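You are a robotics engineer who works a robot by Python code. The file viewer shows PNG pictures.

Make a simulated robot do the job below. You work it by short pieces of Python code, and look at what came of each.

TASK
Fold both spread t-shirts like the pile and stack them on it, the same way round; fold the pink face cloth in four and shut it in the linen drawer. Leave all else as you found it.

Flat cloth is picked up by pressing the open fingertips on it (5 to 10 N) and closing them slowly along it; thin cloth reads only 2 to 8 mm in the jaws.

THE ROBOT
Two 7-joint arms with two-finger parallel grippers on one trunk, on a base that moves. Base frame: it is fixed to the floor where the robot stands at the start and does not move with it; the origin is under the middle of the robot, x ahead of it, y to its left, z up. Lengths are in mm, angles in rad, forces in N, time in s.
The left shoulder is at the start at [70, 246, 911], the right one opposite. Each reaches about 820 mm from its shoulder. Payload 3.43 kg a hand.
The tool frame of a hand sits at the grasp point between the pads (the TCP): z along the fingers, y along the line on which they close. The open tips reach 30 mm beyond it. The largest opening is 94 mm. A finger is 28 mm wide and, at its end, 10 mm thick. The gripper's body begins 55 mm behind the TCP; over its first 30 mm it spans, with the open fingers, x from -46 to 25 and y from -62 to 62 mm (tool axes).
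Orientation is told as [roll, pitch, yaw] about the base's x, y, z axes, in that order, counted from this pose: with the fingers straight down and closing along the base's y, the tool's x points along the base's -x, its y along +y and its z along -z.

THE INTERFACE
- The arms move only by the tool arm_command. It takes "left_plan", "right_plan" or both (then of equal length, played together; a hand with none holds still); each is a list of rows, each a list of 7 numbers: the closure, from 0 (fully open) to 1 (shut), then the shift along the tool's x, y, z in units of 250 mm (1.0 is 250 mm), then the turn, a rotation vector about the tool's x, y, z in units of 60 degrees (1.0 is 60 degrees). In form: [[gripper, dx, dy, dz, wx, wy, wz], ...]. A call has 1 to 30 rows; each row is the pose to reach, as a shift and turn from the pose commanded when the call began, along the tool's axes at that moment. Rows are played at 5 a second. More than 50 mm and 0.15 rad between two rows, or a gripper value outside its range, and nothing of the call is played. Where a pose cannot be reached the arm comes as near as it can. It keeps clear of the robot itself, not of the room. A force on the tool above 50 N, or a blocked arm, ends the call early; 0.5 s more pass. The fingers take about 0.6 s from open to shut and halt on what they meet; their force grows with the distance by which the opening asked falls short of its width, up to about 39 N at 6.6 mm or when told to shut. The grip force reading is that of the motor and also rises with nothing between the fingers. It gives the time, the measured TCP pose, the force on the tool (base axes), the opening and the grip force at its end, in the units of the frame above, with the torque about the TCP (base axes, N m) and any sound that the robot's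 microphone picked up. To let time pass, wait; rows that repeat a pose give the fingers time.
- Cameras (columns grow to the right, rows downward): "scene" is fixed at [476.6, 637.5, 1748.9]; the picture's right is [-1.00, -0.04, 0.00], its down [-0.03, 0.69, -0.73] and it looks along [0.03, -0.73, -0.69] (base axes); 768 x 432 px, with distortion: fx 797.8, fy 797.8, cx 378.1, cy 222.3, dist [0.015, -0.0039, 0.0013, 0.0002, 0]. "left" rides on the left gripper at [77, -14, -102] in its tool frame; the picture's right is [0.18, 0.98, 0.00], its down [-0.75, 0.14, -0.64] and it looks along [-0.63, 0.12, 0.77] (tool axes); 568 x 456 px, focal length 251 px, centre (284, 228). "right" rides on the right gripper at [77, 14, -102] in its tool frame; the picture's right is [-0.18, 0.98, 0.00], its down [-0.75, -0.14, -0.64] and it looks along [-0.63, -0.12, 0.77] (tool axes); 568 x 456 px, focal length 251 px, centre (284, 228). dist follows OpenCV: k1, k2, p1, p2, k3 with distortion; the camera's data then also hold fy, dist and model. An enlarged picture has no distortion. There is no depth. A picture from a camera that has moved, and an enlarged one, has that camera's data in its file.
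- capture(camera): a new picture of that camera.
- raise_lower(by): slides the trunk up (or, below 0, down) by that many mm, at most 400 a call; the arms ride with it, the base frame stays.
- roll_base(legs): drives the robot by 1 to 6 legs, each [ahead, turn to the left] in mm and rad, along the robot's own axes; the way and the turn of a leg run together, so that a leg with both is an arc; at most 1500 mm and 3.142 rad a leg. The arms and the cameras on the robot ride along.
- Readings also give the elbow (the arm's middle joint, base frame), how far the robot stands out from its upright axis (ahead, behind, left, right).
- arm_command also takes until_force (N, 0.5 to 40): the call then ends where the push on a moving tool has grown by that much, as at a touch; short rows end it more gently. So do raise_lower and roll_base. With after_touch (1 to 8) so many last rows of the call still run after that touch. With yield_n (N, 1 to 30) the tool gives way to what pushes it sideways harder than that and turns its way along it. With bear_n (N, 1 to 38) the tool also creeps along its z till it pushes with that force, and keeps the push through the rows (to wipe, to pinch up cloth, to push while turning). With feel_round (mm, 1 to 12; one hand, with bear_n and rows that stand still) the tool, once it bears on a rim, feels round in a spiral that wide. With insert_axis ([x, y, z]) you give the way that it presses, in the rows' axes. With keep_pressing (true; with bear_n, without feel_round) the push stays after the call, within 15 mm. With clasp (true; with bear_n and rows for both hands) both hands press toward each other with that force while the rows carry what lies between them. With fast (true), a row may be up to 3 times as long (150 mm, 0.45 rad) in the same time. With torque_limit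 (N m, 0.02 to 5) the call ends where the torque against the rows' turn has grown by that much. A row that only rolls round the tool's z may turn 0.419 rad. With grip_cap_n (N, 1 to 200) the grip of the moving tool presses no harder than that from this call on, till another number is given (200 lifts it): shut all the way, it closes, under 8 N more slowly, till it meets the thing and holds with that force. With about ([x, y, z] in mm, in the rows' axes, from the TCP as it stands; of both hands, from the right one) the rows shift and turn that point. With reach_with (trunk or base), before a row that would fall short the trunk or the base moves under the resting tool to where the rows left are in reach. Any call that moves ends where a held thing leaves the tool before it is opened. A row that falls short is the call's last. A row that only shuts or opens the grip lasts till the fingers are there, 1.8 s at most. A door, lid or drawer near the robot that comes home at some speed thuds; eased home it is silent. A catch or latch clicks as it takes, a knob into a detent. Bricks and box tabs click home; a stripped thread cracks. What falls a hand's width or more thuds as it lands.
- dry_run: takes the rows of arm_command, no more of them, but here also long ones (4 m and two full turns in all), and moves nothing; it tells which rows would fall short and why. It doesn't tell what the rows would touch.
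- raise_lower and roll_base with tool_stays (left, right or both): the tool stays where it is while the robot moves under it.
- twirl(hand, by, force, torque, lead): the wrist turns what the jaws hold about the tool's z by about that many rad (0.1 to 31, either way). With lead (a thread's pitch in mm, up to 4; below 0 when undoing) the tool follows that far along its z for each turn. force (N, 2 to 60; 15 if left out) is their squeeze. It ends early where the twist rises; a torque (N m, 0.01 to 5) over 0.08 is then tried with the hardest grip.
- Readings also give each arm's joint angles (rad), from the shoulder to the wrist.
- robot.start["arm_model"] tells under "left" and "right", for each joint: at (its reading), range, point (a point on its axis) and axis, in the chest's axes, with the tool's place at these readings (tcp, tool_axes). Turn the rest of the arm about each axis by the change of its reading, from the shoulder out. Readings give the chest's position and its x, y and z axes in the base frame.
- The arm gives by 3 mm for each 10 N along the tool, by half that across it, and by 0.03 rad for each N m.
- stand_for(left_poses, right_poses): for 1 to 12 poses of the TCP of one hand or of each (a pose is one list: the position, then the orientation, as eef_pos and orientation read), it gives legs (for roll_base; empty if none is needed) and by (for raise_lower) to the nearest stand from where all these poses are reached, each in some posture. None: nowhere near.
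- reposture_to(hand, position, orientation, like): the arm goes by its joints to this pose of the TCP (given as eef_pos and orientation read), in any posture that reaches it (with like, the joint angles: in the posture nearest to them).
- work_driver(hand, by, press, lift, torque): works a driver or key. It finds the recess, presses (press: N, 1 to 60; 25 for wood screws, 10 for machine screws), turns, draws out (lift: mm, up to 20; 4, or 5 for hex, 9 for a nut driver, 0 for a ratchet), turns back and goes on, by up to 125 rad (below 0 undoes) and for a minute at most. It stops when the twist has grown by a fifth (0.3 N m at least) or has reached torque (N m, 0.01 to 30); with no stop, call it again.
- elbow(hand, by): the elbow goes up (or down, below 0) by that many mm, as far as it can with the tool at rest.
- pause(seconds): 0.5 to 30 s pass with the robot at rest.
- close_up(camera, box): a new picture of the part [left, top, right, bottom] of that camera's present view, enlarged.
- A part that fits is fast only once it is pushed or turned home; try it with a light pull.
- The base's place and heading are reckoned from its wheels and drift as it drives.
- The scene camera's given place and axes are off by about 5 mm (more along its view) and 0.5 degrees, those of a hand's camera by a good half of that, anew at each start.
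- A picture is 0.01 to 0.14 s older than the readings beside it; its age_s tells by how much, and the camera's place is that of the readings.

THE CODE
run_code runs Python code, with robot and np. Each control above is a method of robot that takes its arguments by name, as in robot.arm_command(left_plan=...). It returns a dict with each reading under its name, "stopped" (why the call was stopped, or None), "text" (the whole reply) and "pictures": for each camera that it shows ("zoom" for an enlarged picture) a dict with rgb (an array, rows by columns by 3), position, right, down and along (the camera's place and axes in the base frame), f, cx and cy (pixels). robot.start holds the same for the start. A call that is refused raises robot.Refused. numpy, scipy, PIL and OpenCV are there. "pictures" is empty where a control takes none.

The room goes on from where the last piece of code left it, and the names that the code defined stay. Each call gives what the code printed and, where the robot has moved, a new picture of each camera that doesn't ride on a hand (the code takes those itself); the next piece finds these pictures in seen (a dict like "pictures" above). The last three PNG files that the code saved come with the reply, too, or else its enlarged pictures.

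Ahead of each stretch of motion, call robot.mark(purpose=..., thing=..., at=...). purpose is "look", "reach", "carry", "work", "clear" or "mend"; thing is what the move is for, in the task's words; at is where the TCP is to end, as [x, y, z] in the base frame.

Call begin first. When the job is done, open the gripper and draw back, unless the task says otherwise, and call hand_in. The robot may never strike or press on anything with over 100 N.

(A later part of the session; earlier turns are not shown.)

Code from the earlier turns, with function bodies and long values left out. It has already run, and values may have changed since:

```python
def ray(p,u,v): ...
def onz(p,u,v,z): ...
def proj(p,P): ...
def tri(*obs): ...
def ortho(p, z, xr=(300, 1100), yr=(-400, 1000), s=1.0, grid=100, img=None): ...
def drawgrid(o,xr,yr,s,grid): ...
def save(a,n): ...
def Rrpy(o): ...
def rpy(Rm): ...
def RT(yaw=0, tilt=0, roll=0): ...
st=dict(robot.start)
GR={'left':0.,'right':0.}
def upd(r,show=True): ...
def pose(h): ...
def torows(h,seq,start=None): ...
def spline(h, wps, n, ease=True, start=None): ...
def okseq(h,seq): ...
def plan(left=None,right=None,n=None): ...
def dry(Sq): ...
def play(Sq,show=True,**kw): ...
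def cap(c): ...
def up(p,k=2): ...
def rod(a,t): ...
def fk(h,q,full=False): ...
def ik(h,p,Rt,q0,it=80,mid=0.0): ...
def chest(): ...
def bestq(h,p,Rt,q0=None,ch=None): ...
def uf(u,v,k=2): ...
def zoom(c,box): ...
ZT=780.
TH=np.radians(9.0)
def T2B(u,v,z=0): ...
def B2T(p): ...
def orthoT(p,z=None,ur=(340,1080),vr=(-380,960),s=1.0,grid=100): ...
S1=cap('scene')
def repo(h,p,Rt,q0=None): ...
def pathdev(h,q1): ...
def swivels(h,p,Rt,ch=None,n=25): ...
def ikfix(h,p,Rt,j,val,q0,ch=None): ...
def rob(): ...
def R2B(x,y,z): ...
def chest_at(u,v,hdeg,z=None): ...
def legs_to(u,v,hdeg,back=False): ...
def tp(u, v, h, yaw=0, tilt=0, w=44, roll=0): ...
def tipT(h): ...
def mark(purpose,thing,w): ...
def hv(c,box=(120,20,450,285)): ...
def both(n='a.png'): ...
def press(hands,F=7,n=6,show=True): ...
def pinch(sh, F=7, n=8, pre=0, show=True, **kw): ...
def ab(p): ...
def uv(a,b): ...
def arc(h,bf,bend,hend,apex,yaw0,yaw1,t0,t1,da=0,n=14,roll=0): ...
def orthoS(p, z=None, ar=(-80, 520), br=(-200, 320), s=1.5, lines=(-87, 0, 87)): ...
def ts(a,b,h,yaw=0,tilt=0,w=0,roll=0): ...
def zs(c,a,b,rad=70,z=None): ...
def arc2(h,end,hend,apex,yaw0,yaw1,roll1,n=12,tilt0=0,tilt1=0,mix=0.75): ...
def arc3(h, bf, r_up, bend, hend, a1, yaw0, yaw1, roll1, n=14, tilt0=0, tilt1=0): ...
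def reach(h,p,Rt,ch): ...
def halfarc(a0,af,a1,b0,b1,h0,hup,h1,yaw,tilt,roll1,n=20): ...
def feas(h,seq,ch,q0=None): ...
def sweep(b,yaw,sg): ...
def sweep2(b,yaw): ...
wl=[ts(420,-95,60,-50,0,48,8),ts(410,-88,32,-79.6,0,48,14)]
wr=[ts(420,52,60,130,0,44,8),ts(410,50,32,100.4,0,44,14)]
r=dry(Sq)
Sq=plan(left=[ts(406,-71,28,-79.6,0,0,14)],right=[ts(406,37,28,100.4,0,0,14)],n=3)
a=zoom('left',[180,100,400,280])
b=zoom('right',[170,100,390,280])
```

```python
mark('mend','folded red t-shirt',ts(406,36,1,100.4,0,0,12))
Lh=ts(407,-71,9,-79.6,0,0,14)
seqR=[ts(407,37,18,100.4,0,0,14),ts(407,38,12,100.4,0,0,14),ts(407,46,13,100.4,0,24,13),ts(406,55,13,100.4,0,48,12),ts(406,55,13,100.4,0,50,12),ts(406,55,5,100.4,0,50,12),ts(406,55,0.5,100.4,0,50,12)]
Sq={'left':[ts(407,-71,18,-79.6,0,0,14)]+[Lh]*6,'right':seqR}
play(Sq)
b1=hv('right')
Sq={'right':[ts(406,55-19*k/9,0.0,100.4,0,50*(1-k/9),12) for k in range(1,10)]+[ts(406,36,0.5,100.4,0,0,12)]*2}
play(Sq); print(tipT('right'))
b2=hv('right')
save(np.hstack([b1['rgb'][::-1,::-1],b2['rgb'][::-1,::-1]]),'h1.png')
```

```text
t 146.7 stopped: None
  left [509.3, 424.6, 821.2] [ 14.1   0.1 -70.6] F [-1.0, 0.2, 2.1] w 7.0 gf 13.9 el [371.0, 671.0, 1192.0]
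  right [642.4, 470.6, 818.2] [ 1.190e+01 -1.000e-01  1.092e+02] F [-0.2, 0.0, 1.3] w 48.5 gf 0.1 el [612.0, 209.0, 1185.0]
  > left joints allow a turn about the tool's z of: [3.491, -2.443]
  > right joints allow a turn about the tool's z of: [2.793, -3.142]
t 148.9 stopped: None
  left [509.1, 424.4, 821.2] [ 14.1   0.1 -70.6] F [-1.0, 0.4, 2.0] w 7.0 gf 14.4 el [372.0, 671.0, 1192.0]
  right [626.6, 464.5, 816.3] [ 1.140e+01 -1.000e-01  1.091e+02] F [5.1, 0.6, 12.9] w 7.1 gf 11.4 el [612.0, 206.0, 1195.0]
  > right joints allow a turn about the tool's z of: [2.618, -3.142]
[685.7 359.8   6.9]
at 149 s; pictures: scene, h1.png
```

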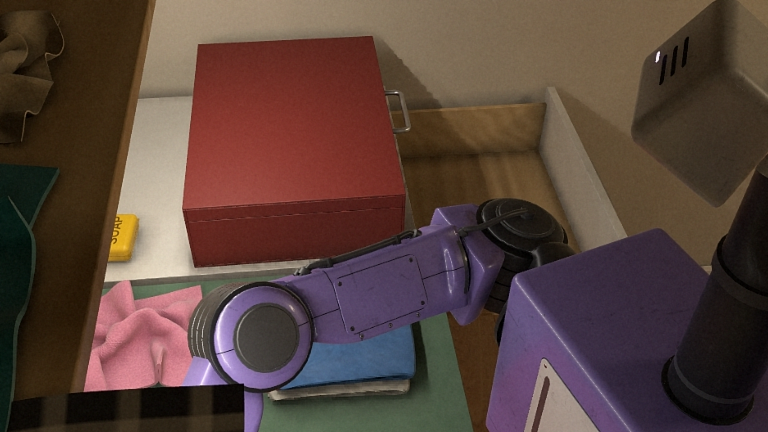

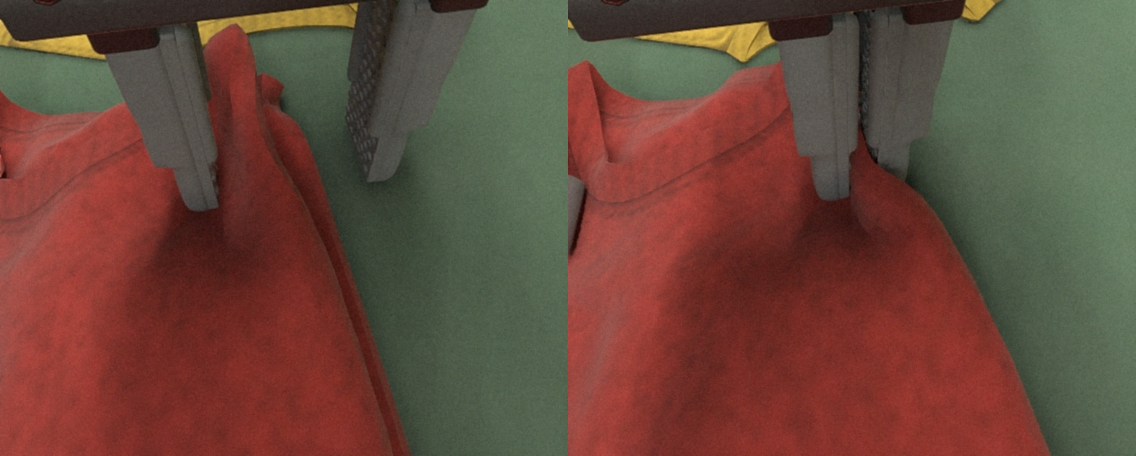

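```python
wl=[ts(400,-72,50,-79.6,0,0,14),ts(365,-72,120,-79.6,0,0,14),ts(315,-72,195,-79.6,0,0,14)]
wr=[ts(400,39,52,100.4,0,0,14),ts(365,39,124,100.4,0,0,14),ts(315,39,199,100.4,0,0,14)]
Sq=plan(left=wl,right=wr,n=9); r=dry(Sq); assert 'every row' in r['text']
mark('carry','folded red t-shirt',tp(592,-140,45,-180,0,0,14))
play({h:s[:4] for h,s in Sq.items()},show=False)
top=np.hstack([up(cap('left'),1),up(cap('right'),1)]); print(st['left_grip_width'],st['right_grip_width'],st['left_elbow'],st['right_elbow'])
if min(st['left_grip_width'],st['right_grip_width'])>5.5:
    play({h:s[4:] for h,s in Sq.items()})
save(np.vstack([top,np.hstack([up(cap('left'),1),up(cap('right'),1)])]),'h1.png')
```

```text
dry 9 : every row is in reach
7.0 6.5 [363.0, 662.0, 1245.0] [617.0, 169.0, 1246.0]
t 153.3 stopped: None
  left [539.1, 336.8, 1006.5] [ 14.    0.  -70.8] F [-0.4, 0.1, -0.7] w 7.0 gf 13.8 el [367.0, 614.0, 1295.0]
  right [659.0, 379.2, 1010.7] [ 14.    0.2 109.6] F [0.5, 0.1, 0.5] w 6.5 gf 8.4 el [608.0, 93.0, 1310.0]
  > left joints allow a turn about the tool's z of: [4.189, -3.316]
  > right joints allow a turn about the tool's z of: [3.142, -3.84]
at 153 s; pictures: scene, h1.png
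```

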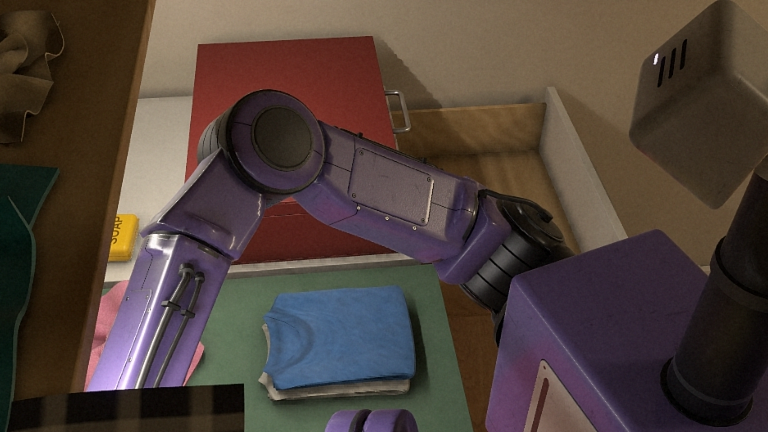

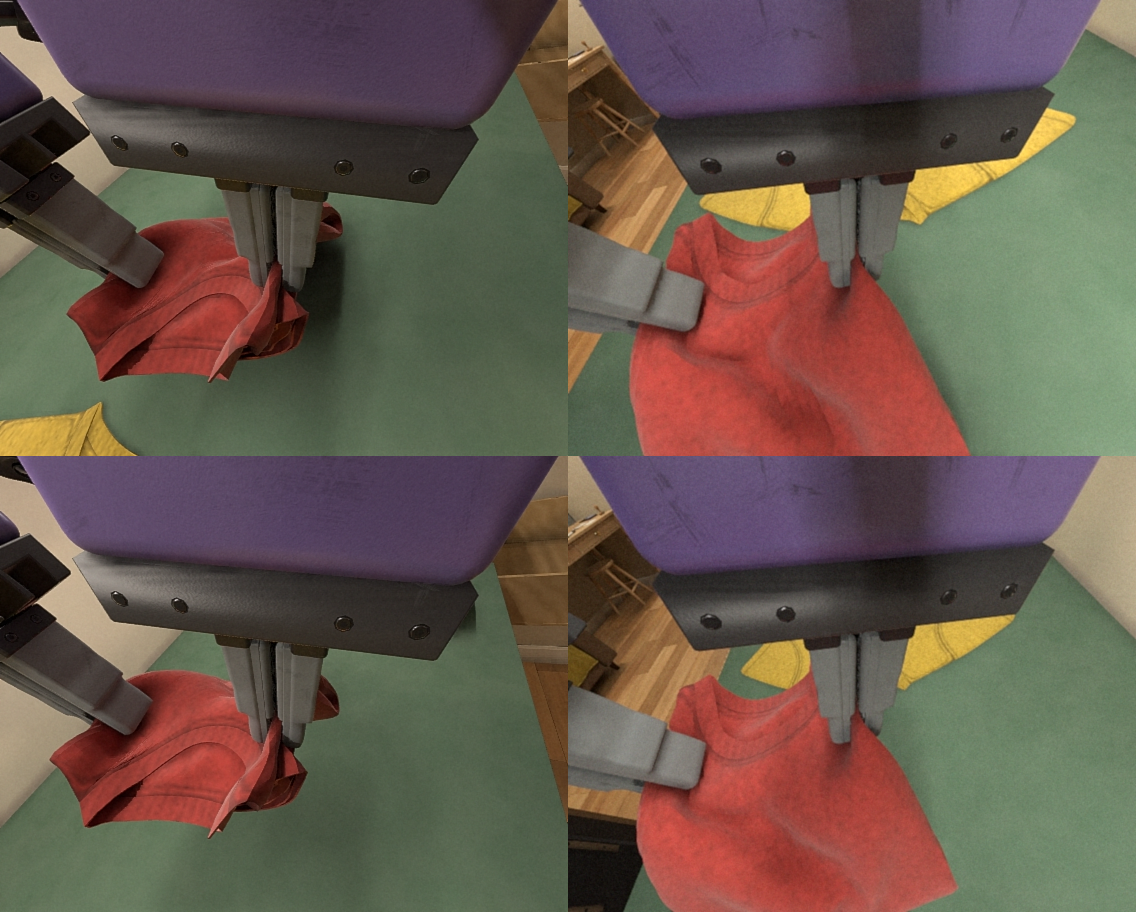

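```python
upd(robot.roll_base(legs=[[-80,float(np.radians(-44))]]))
print(B2T(rob()[0]),np.degrees(rob()[1]-TH),tipT('left'),tipT('right'))
save(np.hstack([up(cap('left'),1),up(cap('right'),1)]),'h1.png')
save(np.hstack([orthoT(cap('left'),z=813,ur=(380,720),vr=(-380,0),s=1.5,grid=50),orthoT(cap('scene'),z=813,ur=(380,720),vr=(-380,0),s=1.5,grid=50)]),'h2.png')
```

```text
t 155.9 stopped: None
  left [431.8, 61.5, 1006.1] [  14.     0.  -115.3] F [0.0, 0.1, -0.6] w 6.8 gf 13.4 el [503.0, 379.0, 1295.0]
  right [546.4, 7.8, 1010.2] [14.1  0.1 65.2] F [-0.3, -0.3, 1.0] w 6.3 gf 8.1 el [310.0, -161.0, 1310.0]
[152.60935756 206.67110099   0.        ] -26.8189874285686 [442.1 -10.9 197. ] [534.8 -73.8 201.1]
at 156 s; pictures: scene, h1.png, h2.png
```

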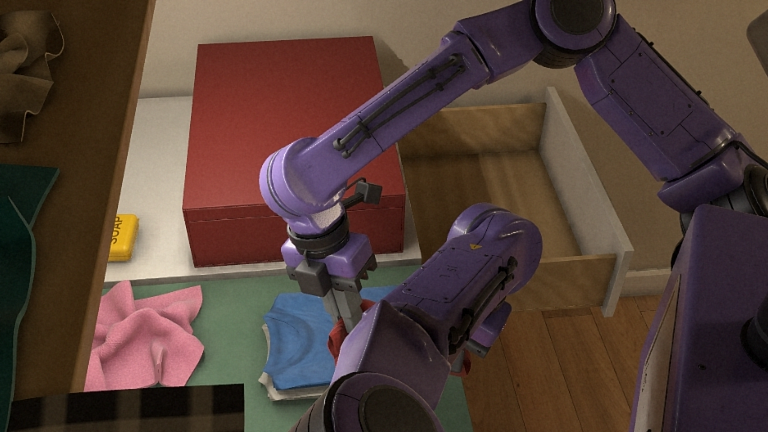

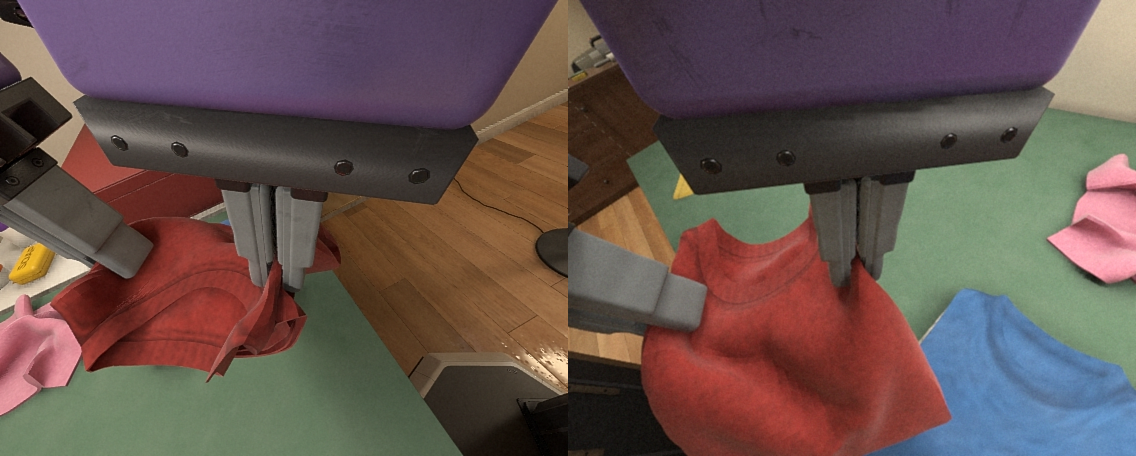

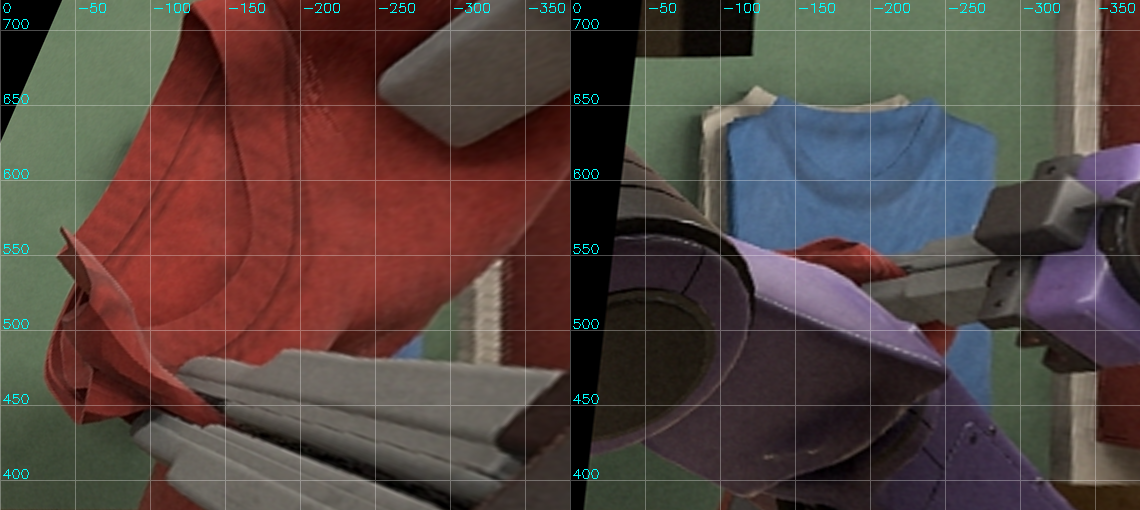

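```python
Rq=cap('right'); o1=orthoT(Rq,z=813,ur=(500,720),vr=(-330,-50),s=2,grid=50)
def pair(u,v,h,ang,sep=111,roll=14,tilt=0,w=0,dh=0):
    # ang: direction of the collar (table frame, degrees); left hand on its left
    n=np.array([-np.sin(np.radians(ang)),np.cos(np.radians(ang))]); c=np.array([u,v])
    return tp(*(c+n*sep/2),h,ang-180,-tilt,w,roll),tp(*(c-n*sep/2),h+dh,ang,tilt,w,roll)
m=(tipT('left')+tipT('right'))/2; print(m,np.linalg.norm(tipT('left')-tipT('right')))
ws=[pair(m[0]+(535-m[0])*s,m[1]+(-192-m[1])*s,197-7*s,55.8*(1-s),112) for s in (0.25,0.5,0.75,1)]
Sq=plan(left=[w[0] for w in ws],right=[w[1] for w in ws],n=10); r=dry(Sq)
e=pair(600,-192,40,0); dry({'left':[Sq['left'][4],Sq['left'][-1],e[0]],'right':[Sq['right'][4],Sq['right'][-1],e[1]]})
save(o1,'h1.png')
if 'every row' in r['text']:
    play(Sq)
    save(np.hstack([up(cap('left'),1),up(cap('right'),1)]),'h2.png')
    save(zoom('scene',[230,220,470,420])['rgb'],'h3.png')
```

```text
[488.45 -42.35 199.05] 112.10044602944267
dry 10 : every row is in reach
dry 3 : every row is in reach
t 158.8 stopped: None
  left [547.9, -43.5, 1002.1] [ 1.400e+01 -1.000e-01 -1.709e+02] F [0.1, 0.6, 0.0] w 6.8 gf 13.2 el [527.0, 338.0, 1186.0]
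  right [567.5, -169.1, 1001.8] [14.2  0.1  9. ] F [0.7, 0.6, 0.4] w 6.1 gf 7.7 el [260.0, -220.0, 1302.0]
  > left joints allow a turn about the tool's z of: [2.269, -4.538]
  > right joints allow a turn about the tool's z of: [3.491, -3.84]
at 160 s; pictures: scene, h1.png, h2.png, h3.png
```

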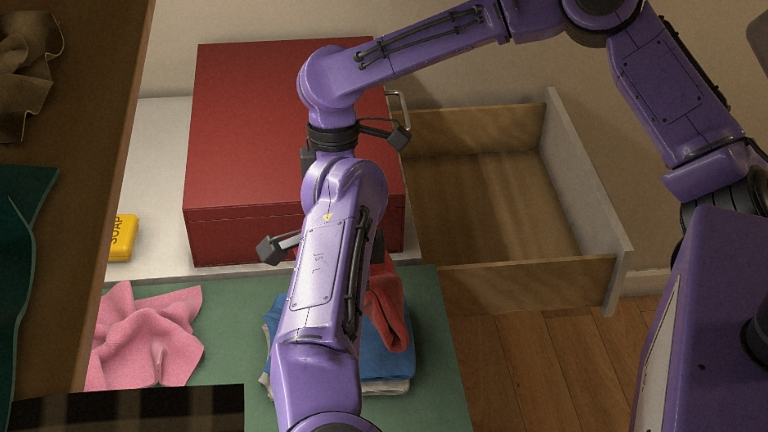

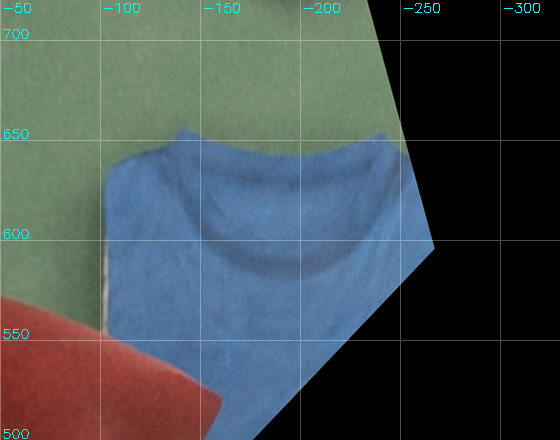

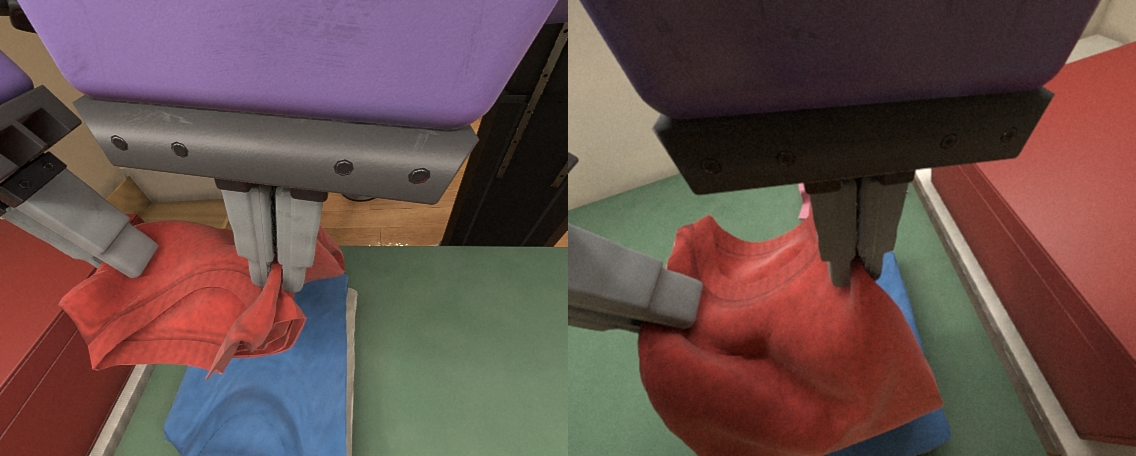

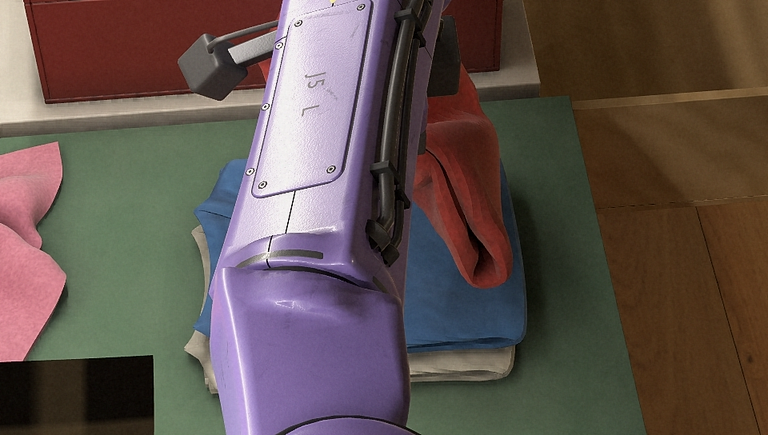

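```python
Sn=cap('scene')
def onv(p,u_,v_,vv):
    o,d=ray(p,u_,v_); o=B2T(o); d=B2T(d); q=o+d*(vv-o[1])/d[1]; q[2]-=ZT; return q.round()
k=240/768
for nm,(x,y) in dict(bottom=(485,289),outer=(512,262),inner=(465,278)).items():
    print(nm,[onv(Sn,378.1+(230+x*k-378.1),320+(y-217.5)*k*1.0,vv) for vv in (-100,-110,-120)])
print('raw',[onv(Sn,396,352,vv) for vv in (-100,-110,-120)],[onv(Sn,409,338,vv) for vv in (-100,-110,-120)])
print('pile near edge',onv(Sn,415,372,-108))
Lq=cap('left'); Rq=cap('right')
print('right corner',[onv(Rq,*uf(942-568,405,1),vv) for vv in (-265,-272,-280)])
print('left corner',[onv(Lq,*uf(344,255,1),vv) for vv in (-105,-110,-115)])
```

```text
bottom [array([ 491., -100.,  125.]), array([ 490., -110.,  112.]), array([ 489., -120.,   99.])]
outer [array([ 480., -100.,  141.]), array([ 479., -110.,  128.]), array([ 477., -120.,  115.])]
inner [array([ 499., -100.,  133.]), array([ 498., -110.,  120.]), array([ 497., -120.,  108.])]
raw [array([ 471., -100.,  101.]), array([ 470., -110.,   88.]), array([ 468., -120.,   74.])] [array([ 454., -100.,  129.]), array([ 453., -110.,  116.]), array([ 451., -120.,  103.])]
pile near edge [ 442. -108.   40.]
right corner [array([ 457., -265.,  362.]), array([ 460., -272.,  216.]), array([ 464., -280.,   48.])]
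left corner [array([ 488., -105.,  138.]), array([ 447., -110.,   79.]), array([ 405., -115.,   20.])]
at 160 s; pictures: none, as the robot has not moved
```

```python
ws=[pair(u,-191,h,0,sep) for u,h,sep in((522,160,112),(523,134,112),(555,106,113),(580,72,115),(594,42,117))]
Sq=plan(left=[w[0] for w in ws],right=[w[1] for w in ws],n=11); r=dry(Sq); assert 'every row' in r['text']
mark('carry','folded red t-shirt',ws[-1][0]); play(Sq)
save(np.hstack([up(cap('left'),1),up(cap('right'),1)]),'h2.png')
save(zoom('scene',[230,270,470,405])['rgb'],'h3.png')
save(orthoT(cap('left'),z=830,ur=(380,720),vr=(-380,0),s=2,grid=50),'h1.png')
```

```text
dry 11 : every row is in reach
t 162.5 stopped: None
  left [604.5, -31.3, 858.5] [  14.5    0.  -171.3] F [-1.5, 0.2, 10.5] w 7.0 gf 13.9 el [525.0, 336.0, 1105.0]
  right [626.2, -160.2, 858.9] [13.7 -0.4  9. ] F [-2.4, -1.0, 12.2] w 6.5 gf 8.8 el [340.0, -193.0, 1203.0]
  > left joints allow a turn about the tool's z of: [1.745, -4.712]
  > right joints allow a turn about the tool's z of: [3.316, -3.491]
at 163 s; pictures: scene, h2.png, h3.png, h1.png
```

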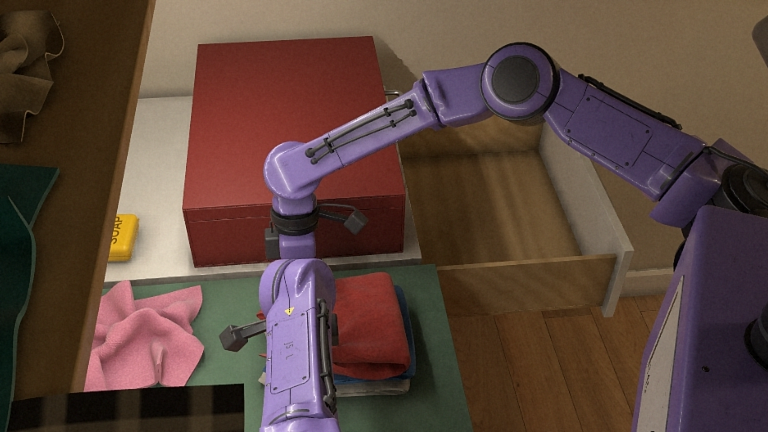

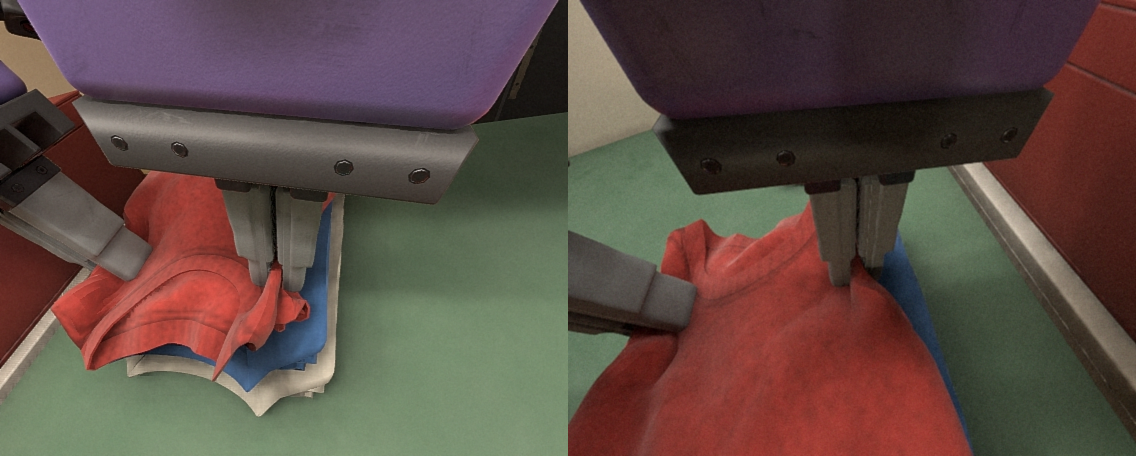

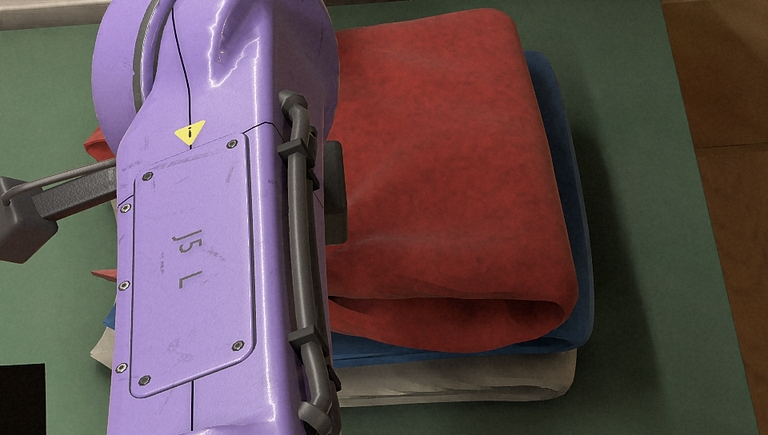

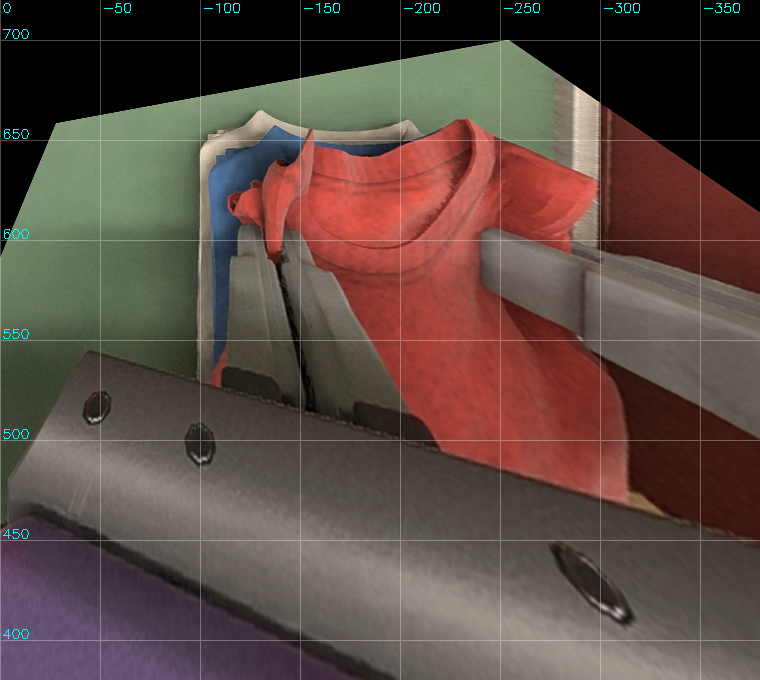

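```python
CMD={'left':ws[-1][0][:2],'right':ws[-1][1][:2]}
def play(Sq,show=True,**kw):
    n=len(next(iter(Sq.values()))); k=int(np.ceil(n/30)); cuts=np.linspace(0,n,k+1).round().astype(int)
    for a,b in zip(cuts[:-1],cuts[1:]):
        P={}
        for h,s in Sq.items():
            c=CMD.get(h)
            use=c is not None and np.linalg.norm(c[0]-pose(h)[0])<8 and np.linalg.norm(st[h+'_ft_force'])>3
            P[h+'_plan']=torows(h,s[a:b],start=c if use else None)
        r=robot.arm_command(**P,**kw)
        for h,s in Sq.items():
            GR[h]=float(s[b-1][2]); CMD[h]=None if (r['stopped'] or kw) else (np.array(s[b-1][0]),s[b-1][1])
        upd(r,show and (b==n or bool(r['stopped'])))
        if r['stopped']: break
    return r
rel=[pair(593,-191,44,0,117,14,w=0),pair(592,-191,43,0,128,14,w=16),pair(592,-191,41,0,142,13,w=28),pair(592,-191,41,0,162,11,w=30),pair(592,-191,42,0,184,9,w=30),pair(592,-191,43,0,204,7,w=30),pair(592,-191,47,0,218,5,w=30),pair(590,-191,70,0,222,3,w=30),pair(586,-191,110,0,222,0,w=30)]
Sq={'left':[w[0] for w in rel],'right':[w[1] for w in rel]}
r=dry(Sq); assert 'every row' in r['text']
mark('clear','folded red t-shirt',rel[-1][0]); play(Sq)
save(np.hstack([up(cap('left'),1),up(cap('right'),1)]),'h2.png')
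save(zoom('scene',[230,270,470,405])['rgb'],'h3.png')
save(np.hstack([orthoT(cap('left'),z=830,ur=(400,700),vr=(-330,-50),s=2,grid=50),orthoT(cap('right'),z=830,ur=(400,700),vr=(-330,-50),s=2,grid=50)]),'h1.png')
```

```text
dry 9 : every row is in reach
t 165.1 stopped: None
  left [592.2, 12.1, 919.6] [   0.3    0.2 -171. ] F [-0.4, 0.0, -0.5] w 30.9 gf 0.1 el [530.0, 341.0, 1154.0]
  right [626.7, -206.8, 919.9] [ 0.  -0.4  9.2] F [-0.1, 0.4, 0.3] w 28.2 gf 0.0 el [326.0, -184.0, 1261.0]
  > left joints allow a turn about the tool's z of: [2.094, -4.538]
  > right joints allow a turn about the tool's z of: [3.316, -3.491]
at 165 s; pictures: scene, h2.png, h3.png, h1.png
```

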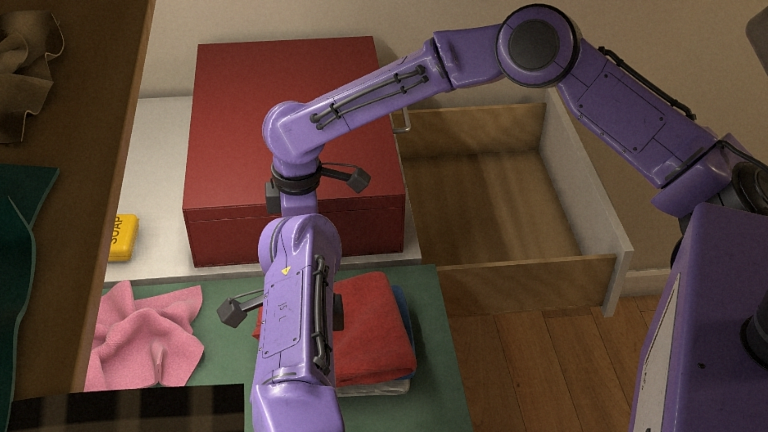

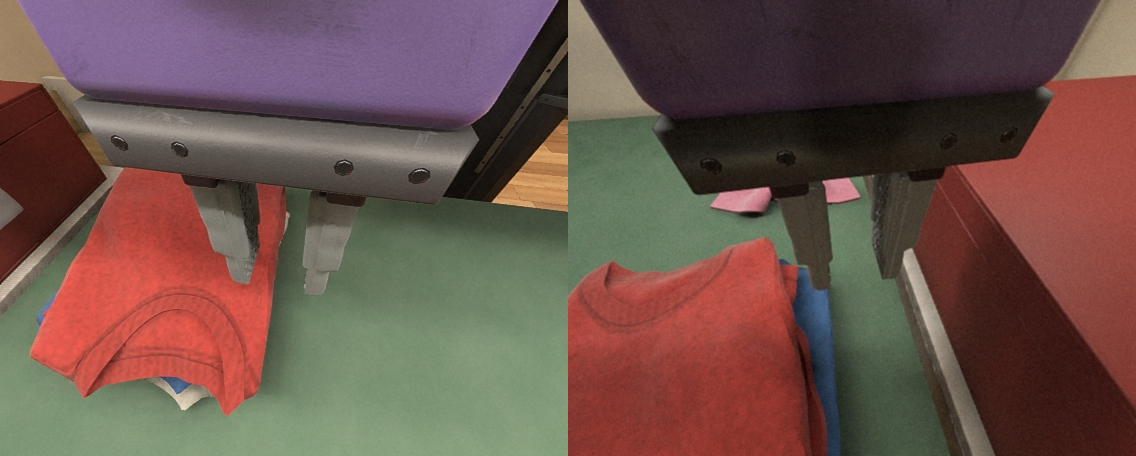

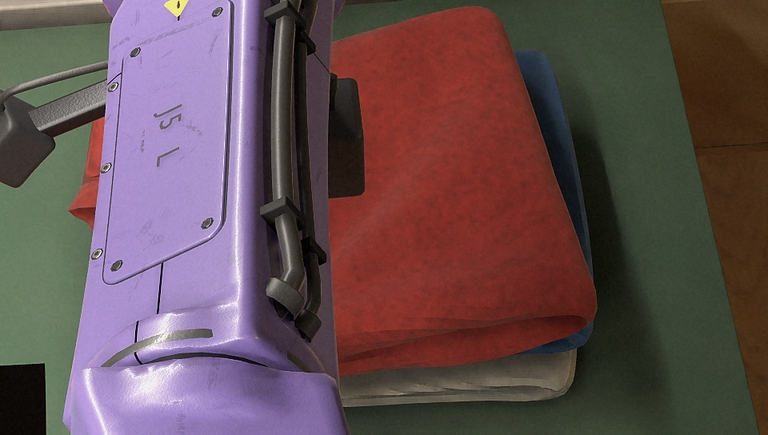

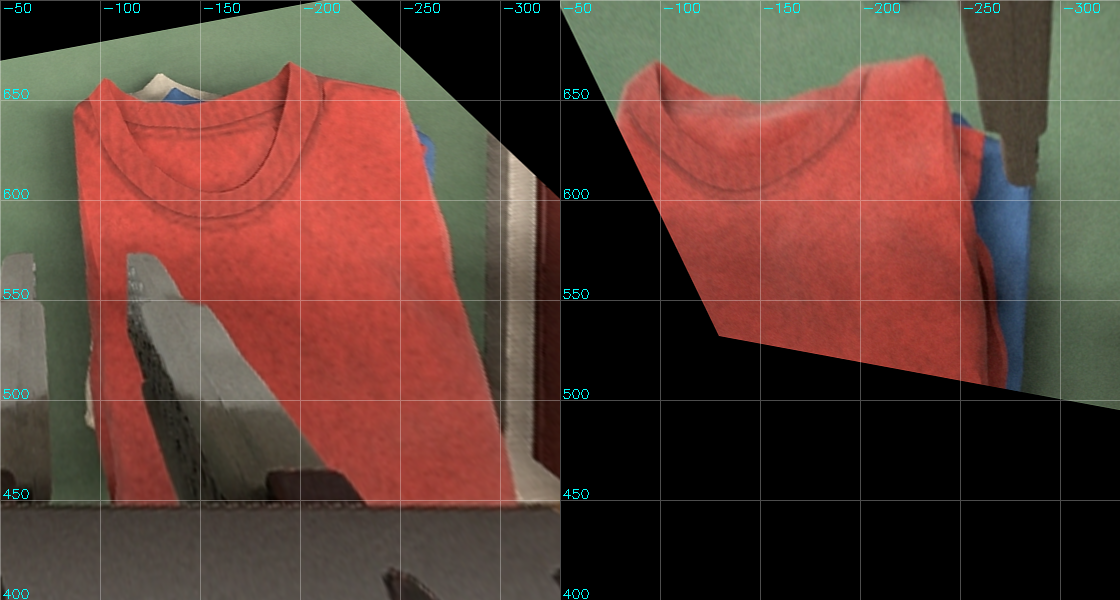

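```python
mark('mend','folded red t-shirt',tp(600,-275,48,0,0,28))
Sq=plan(right=[tp(598,-262,85,0,0,28,3),tp(603,-252,62,0,0,28,4)],n=3); play(Sq,show=False)
r=play({'right':[tp(603,-252,h,0,0,28,4) for h in (55,50,46,43,40)]},until_force=3)
print(tipT('right'))
b1=hv('right')
p,Rm=pose('right')
play({'right':[(p+T2B(-1*k,-6*k,0),Rm,GR['right']) for k in (1,2,3,4)]})
b2=hv('right')
save(np.hstack([b1['rgb'][::-1,::-1],b2['rgb'][::-1,::-1]]),'h2.png')
save(orthoT(cap('left'),z=836,ur=(400,700),vr=(-330,-50),s=2,grid=50),'h1.png')
```

```text
t 167.8 stopped: stopped in row 5 (right hand): the force on the tool changed by as much as was asked; the commanded pose now lies on the row's line, as far along as the tool got
  left [591.9, 12.3, 919.4] [   0.3    0.3 -171. ] F [0.3, -0.3, -0.4] w 30.9 gf 0.0 el [531.0, 341.0, 1153.0]
  right [635.5, -156.8, 861.2] [ 3.9 -0.2  9.2] F [-0.1, -0.8, 2.3] w 28.2 gf 0.1 el [349.0, -171.0, 1224.0]
  > right joints allow a turn about the tool's z of: [3.316, -3.491]
  > stopped in row 5 (right hand): the force on the tool changed by as much as was asked; the commanded pose now lies on the row's line, as far along as the tool got
[ 603.2 -252.2   51.3]
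t 169.2 stopped: None
  left [591.9, 12.4, 919.6] [   0.3    0.3 -171. ] F [0.6, -0.3, 0.1] w 30.9 gf 0.0 el [531.0, 341.0, 1153.0]
  right [634.6, -180.9, 860.7] [ 3.9 -0.2  9.2] F [0.0, 1.0, 1.2] w 28.4 gf 0.0 el [346.0, -179.0, 1218.0]
  > right joints allow a turn about the tool's z of: [3.316, -3.491]
at 169 s; pictures: scene, h2.png, h1.png
```

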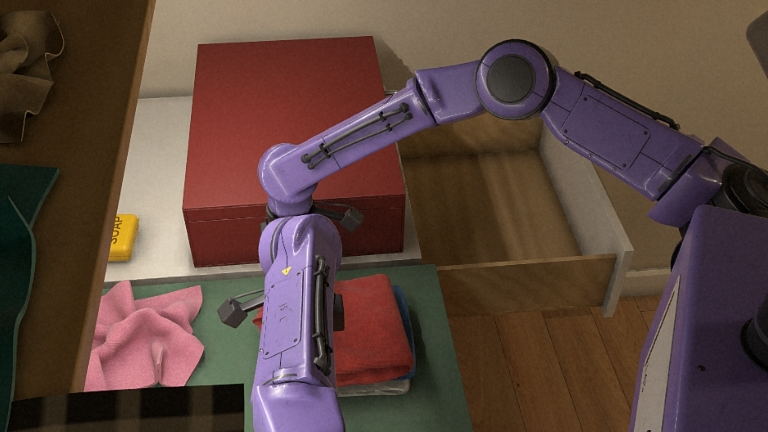

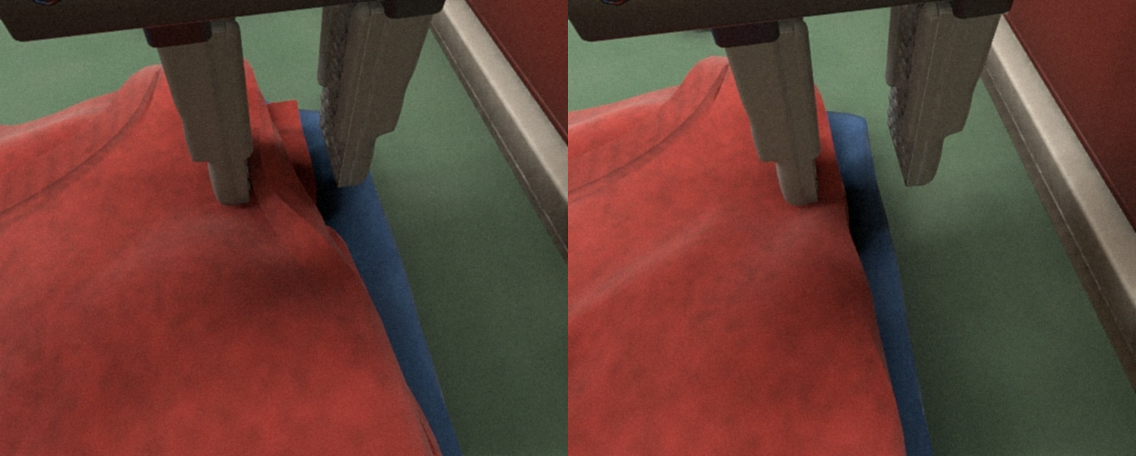

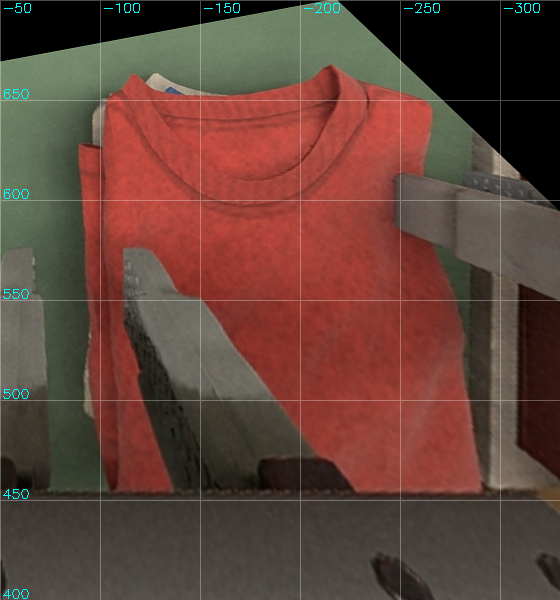

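```python
def tpr(x,y,h,yawr,tilt=0,w=44,roll=0):
    o,hd=rob(); q=B2T(R2B(x,y,0)); return tp(q[0],q[1],h,yawr+np.degrees(hd-TH),tilt,w,roll)
ch=chest_at(165,385,42)
print(feas('left',[tp(588,865,60,-90),tp(588,865,2,-90)],ch),feas('right',[tp(600,455,60,90),tp(600,455,2,90)],ch))
wl=[tpr(530,0,140,-145,0,50),tpr(540,90,150,-132,0,60)]; wr=[tp(597,-272,95,0,0,30,3),tpr(520,-240,145,35,0,40),tpr(400,-240,150,48,0,46)]
Sq=plan(left=wl,right=wr); r=dry(Sq); assert 'every row' in r['text']
mark('clear','folded red t-shirt',wr[-1]); play(Sq)
legs=legs_to(165,385,42); print(legs)
mark('reach','yellow t-shirt',tp(600,455,150))
upd(robot.roll_base(legs=legs)); CMD.clear()
print(B2T(rob()[0]),np.degrees(rob()[1]-TH))
save(np.hstack([orthoT(cap('left'),ur=(340,1000),vr=(380,960),s=1),orthoT(cap('right'),ur=(340,1000),vr=(380,960),s=1)]),'h1.png')
save(zoom('scene',[230,250,470,410])['rgb'],'h3.png')
```

```text
(np.float64(0.0), 2, np.float64(0.45)) (np.float64(0.0), 4, np.float64(0.22))
dry 7 : every row is in reach
t 171.6 stopped: None
  left [659.6, 148.6, 960.2] [ 1.0e-01  1.0e-01 -1.5e+02] F [-0.1, -0.7, -0.5] w 61.0 gf 0.1 el [548.0, 463.0, 1187.0]
  right [425.6, -121.7, 960.4] [ 0.2 -0.2 30. ] F [0.3, -0.7, 0.3] w 44.4 gf 0.0 el [178.0, -212.0, 1360.0]
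  > left joints allow a turn about the tool's z of: [2.793, -4.712]
  > right joints allow a turn about the tool's z of: [3.84, -3.665]
[[0.0, 1.96950548470436], [178.75884381071947, 0.0], [0.0, -0.7683875661872519]]
t 180.2 stopped: None
  left [354.8, 891.4, 959.7] [ -0.1   0.  -79.3] F [0.3, 0.1, -0.7] w 61.0 gf 0.2 el [21.0, 889.0, 1188.0]
  right [533.0, 581.8, 959.1] [  0.2  -0.2 100.7] F [0.5, -0.2, 0.0] w 44.4 gf 0.1 el [536.0, 320.0, 1360.0]
[154.57909577 390.42528498   0.        ] 44.05589182911423
at 180 s; pictures: scene, h1.png, h3.png
```

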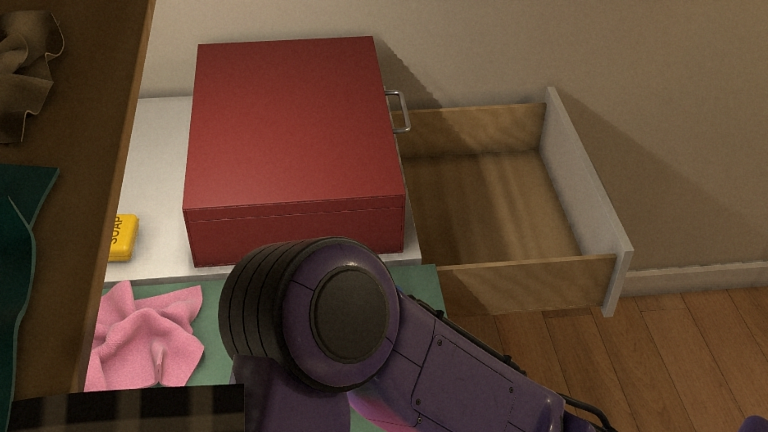

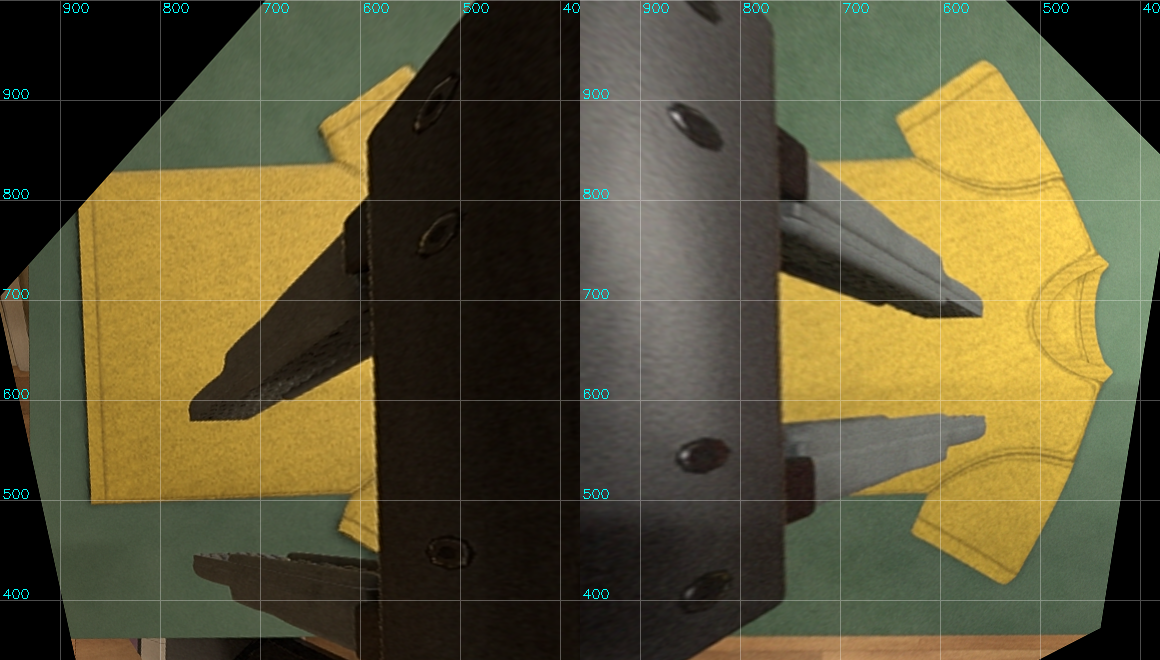

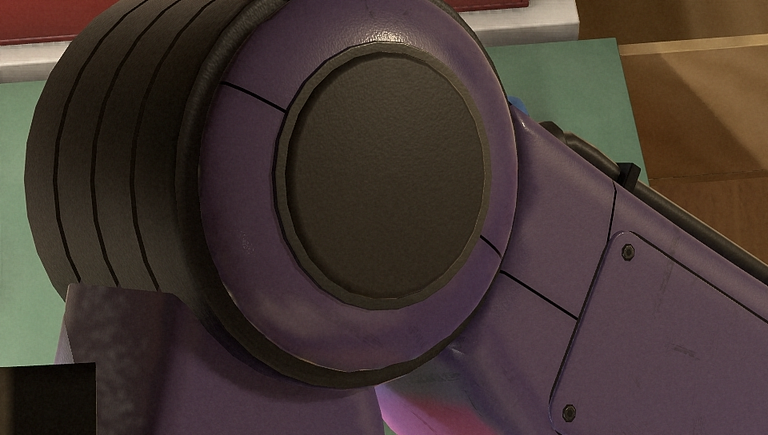

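```python
upd(robot.roll_base(legs=[[0,float(np.radians(-41))]],tool_stays='both')); CMD.clear()
print(B2T(rob()[0]),np.degrees(rob()[1]-TH),B2T(st['right_elbow']),B2T(st['left_elbow']))
save(np.hstack([orthoT(cap('left'),ur=(340,1000),vr=(380,960),s=1),orthoT(cap('right'),ur=(340,1000),vr=(380,960),s=1)]),'h1.png')
Sn=cap('scene'); d=np.abs(Sn['rgb'].astype(int)-S1['rgb'].astype(int)).mean(2); print('plaid diff',d[395:430,20:235].mean())
save(zoom('scene',[230,250,470,410])['rgb'],'h3.png')
```

```text
t 186.8 stopped: None
  left [356.1, 890.8, 959.4] [  0.2  -0.1 -79.6] F [0.4, -0.1, -0.5] w 61.0 gf 0.0 el [24.0, 940.0, 1128.0]
  right [533.4, 580.9, 958.9] [  0.3   0.  100.3] F [0.0, -0.7, 0.1] w 44.4 gf 0.0 el [443.0, 292.0, 1293.0]
[160.61564892 392.10159821   0.        ] 2.688339020668793 [ 483.22479868  219.10452744 1293.        ] [ 170.75291731  924.672613   1128.        ]
plaid diff 2.173997785160576
at 187 s; pictures: scene, h1.png, h3.png
```

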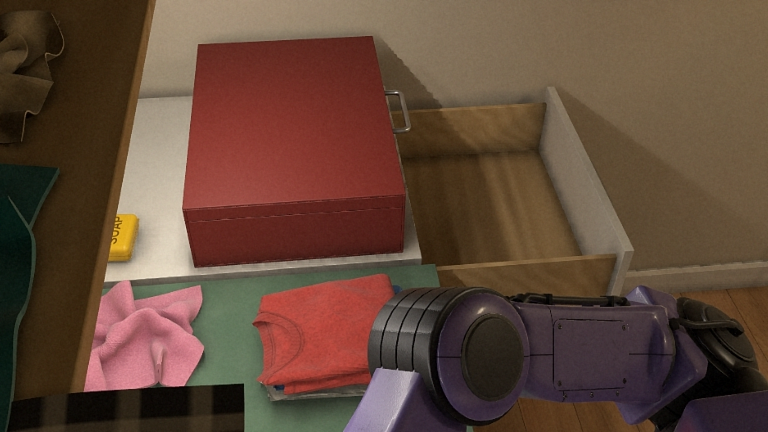

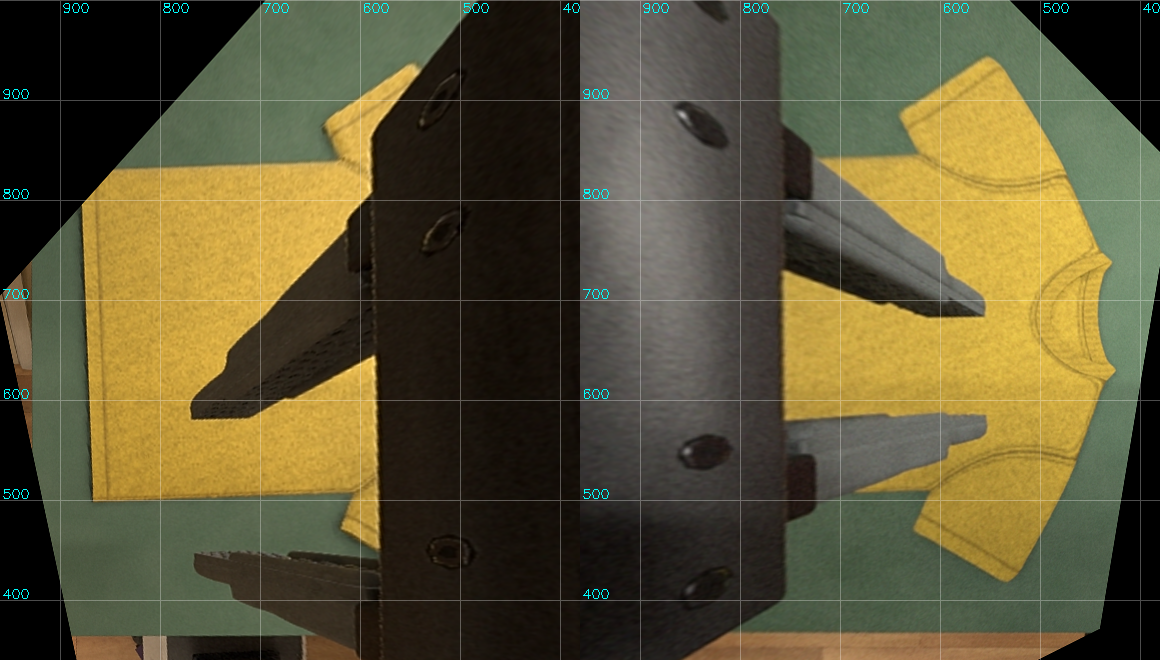

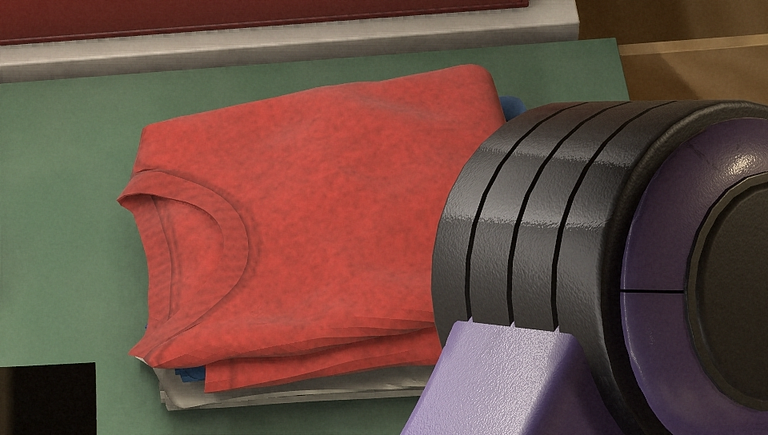

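```python
O=np.array([683.5,427.]); Aa=np.array([-0.039,0.99924]); Bb=np.array([0.99924,0.039])
wl=[ts(430,-95,50,-88,0,58),ts(435,-92,8,-87.8,0,58)]; wr=[ts(36,-88,50,92,0,48),ts(29,-91,8,92.2,0,48)]
Sq=plan(left=wl,right=wr,n=5); r=dry(Sq); assert 'every row' in r['text']
mark('reach','yellow t-shirt',wr[-1]); play(Sq,show=False)
mark('work','yellow t-shirt',wr[-1])
press(['left','right'],F=9,n=6)
both('h1.png')
pinch({'left':24,'right':-19},F=9,pre=0,n=10); CMD.clear()
a=zoom('left',[200,110,380,255]); b=zoom('right',[190,110,370,255])
save(np.hstack([a['rgb'][::-1,::-1],b['rgb'][::-1,::-1]]),'h2.png')
print(ab(tipT('left')),ab(tipT('right')))
```

```text
dry 5 : every row is in reach
t 189.7 stopped: None
  left [433.2, 937.1, 812.0] [  0.3   0.4 -79. ] F [2.1, 1.3, 10.3] w 58.0 gf 0.1 el [132.0, 954.0, 1147.0]
  right [513.3, 539.5, 812.5] [-3.000e-01 -1.000e-01  1.012e+02] F [-0.2, -0.6, 8.7] w 47.3 gf 0.0 el [463.0, 307.0, 1238.0]
  > left joints allow a turn about the tool's z of: [2.094, -3.84]
  > right joints allow a turn about the tool's z of: [1.047, -3.316]
[array([574.6, 858. ,   2. ]), array([591.5, 452.6,   2.5])]
t 192.2 stopped: None
  left [453.8, 940.8, 812.0] [ -0.3   0.3 -79. ] F [-5.0, -1.7, 9.9] w 4.6 gf 5.0 el [157.0, 952.0, 1150.0]
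  right [528.1, 542.7, 812.6] [-1.000e-01 -1.000e-01  1.015e+02] F [-4.7, -1.1, 8.0] w 3.9 gf 7.2 el [466.0, 305.0, 1229.0]
  > left joints allow a turn about the tool's z of: [2.094, -3.84]
  > right joints allow a turn about the tool's z of: [1.222, -3.142]
[array([595.2, 858.4,   2. ]), array([606.6, 453.5,   2.6])]
[434.515836 -71.408292] [ 29.47896  -75.808056]
at 193 s; pictures: scene, h1.png, h2.png
```

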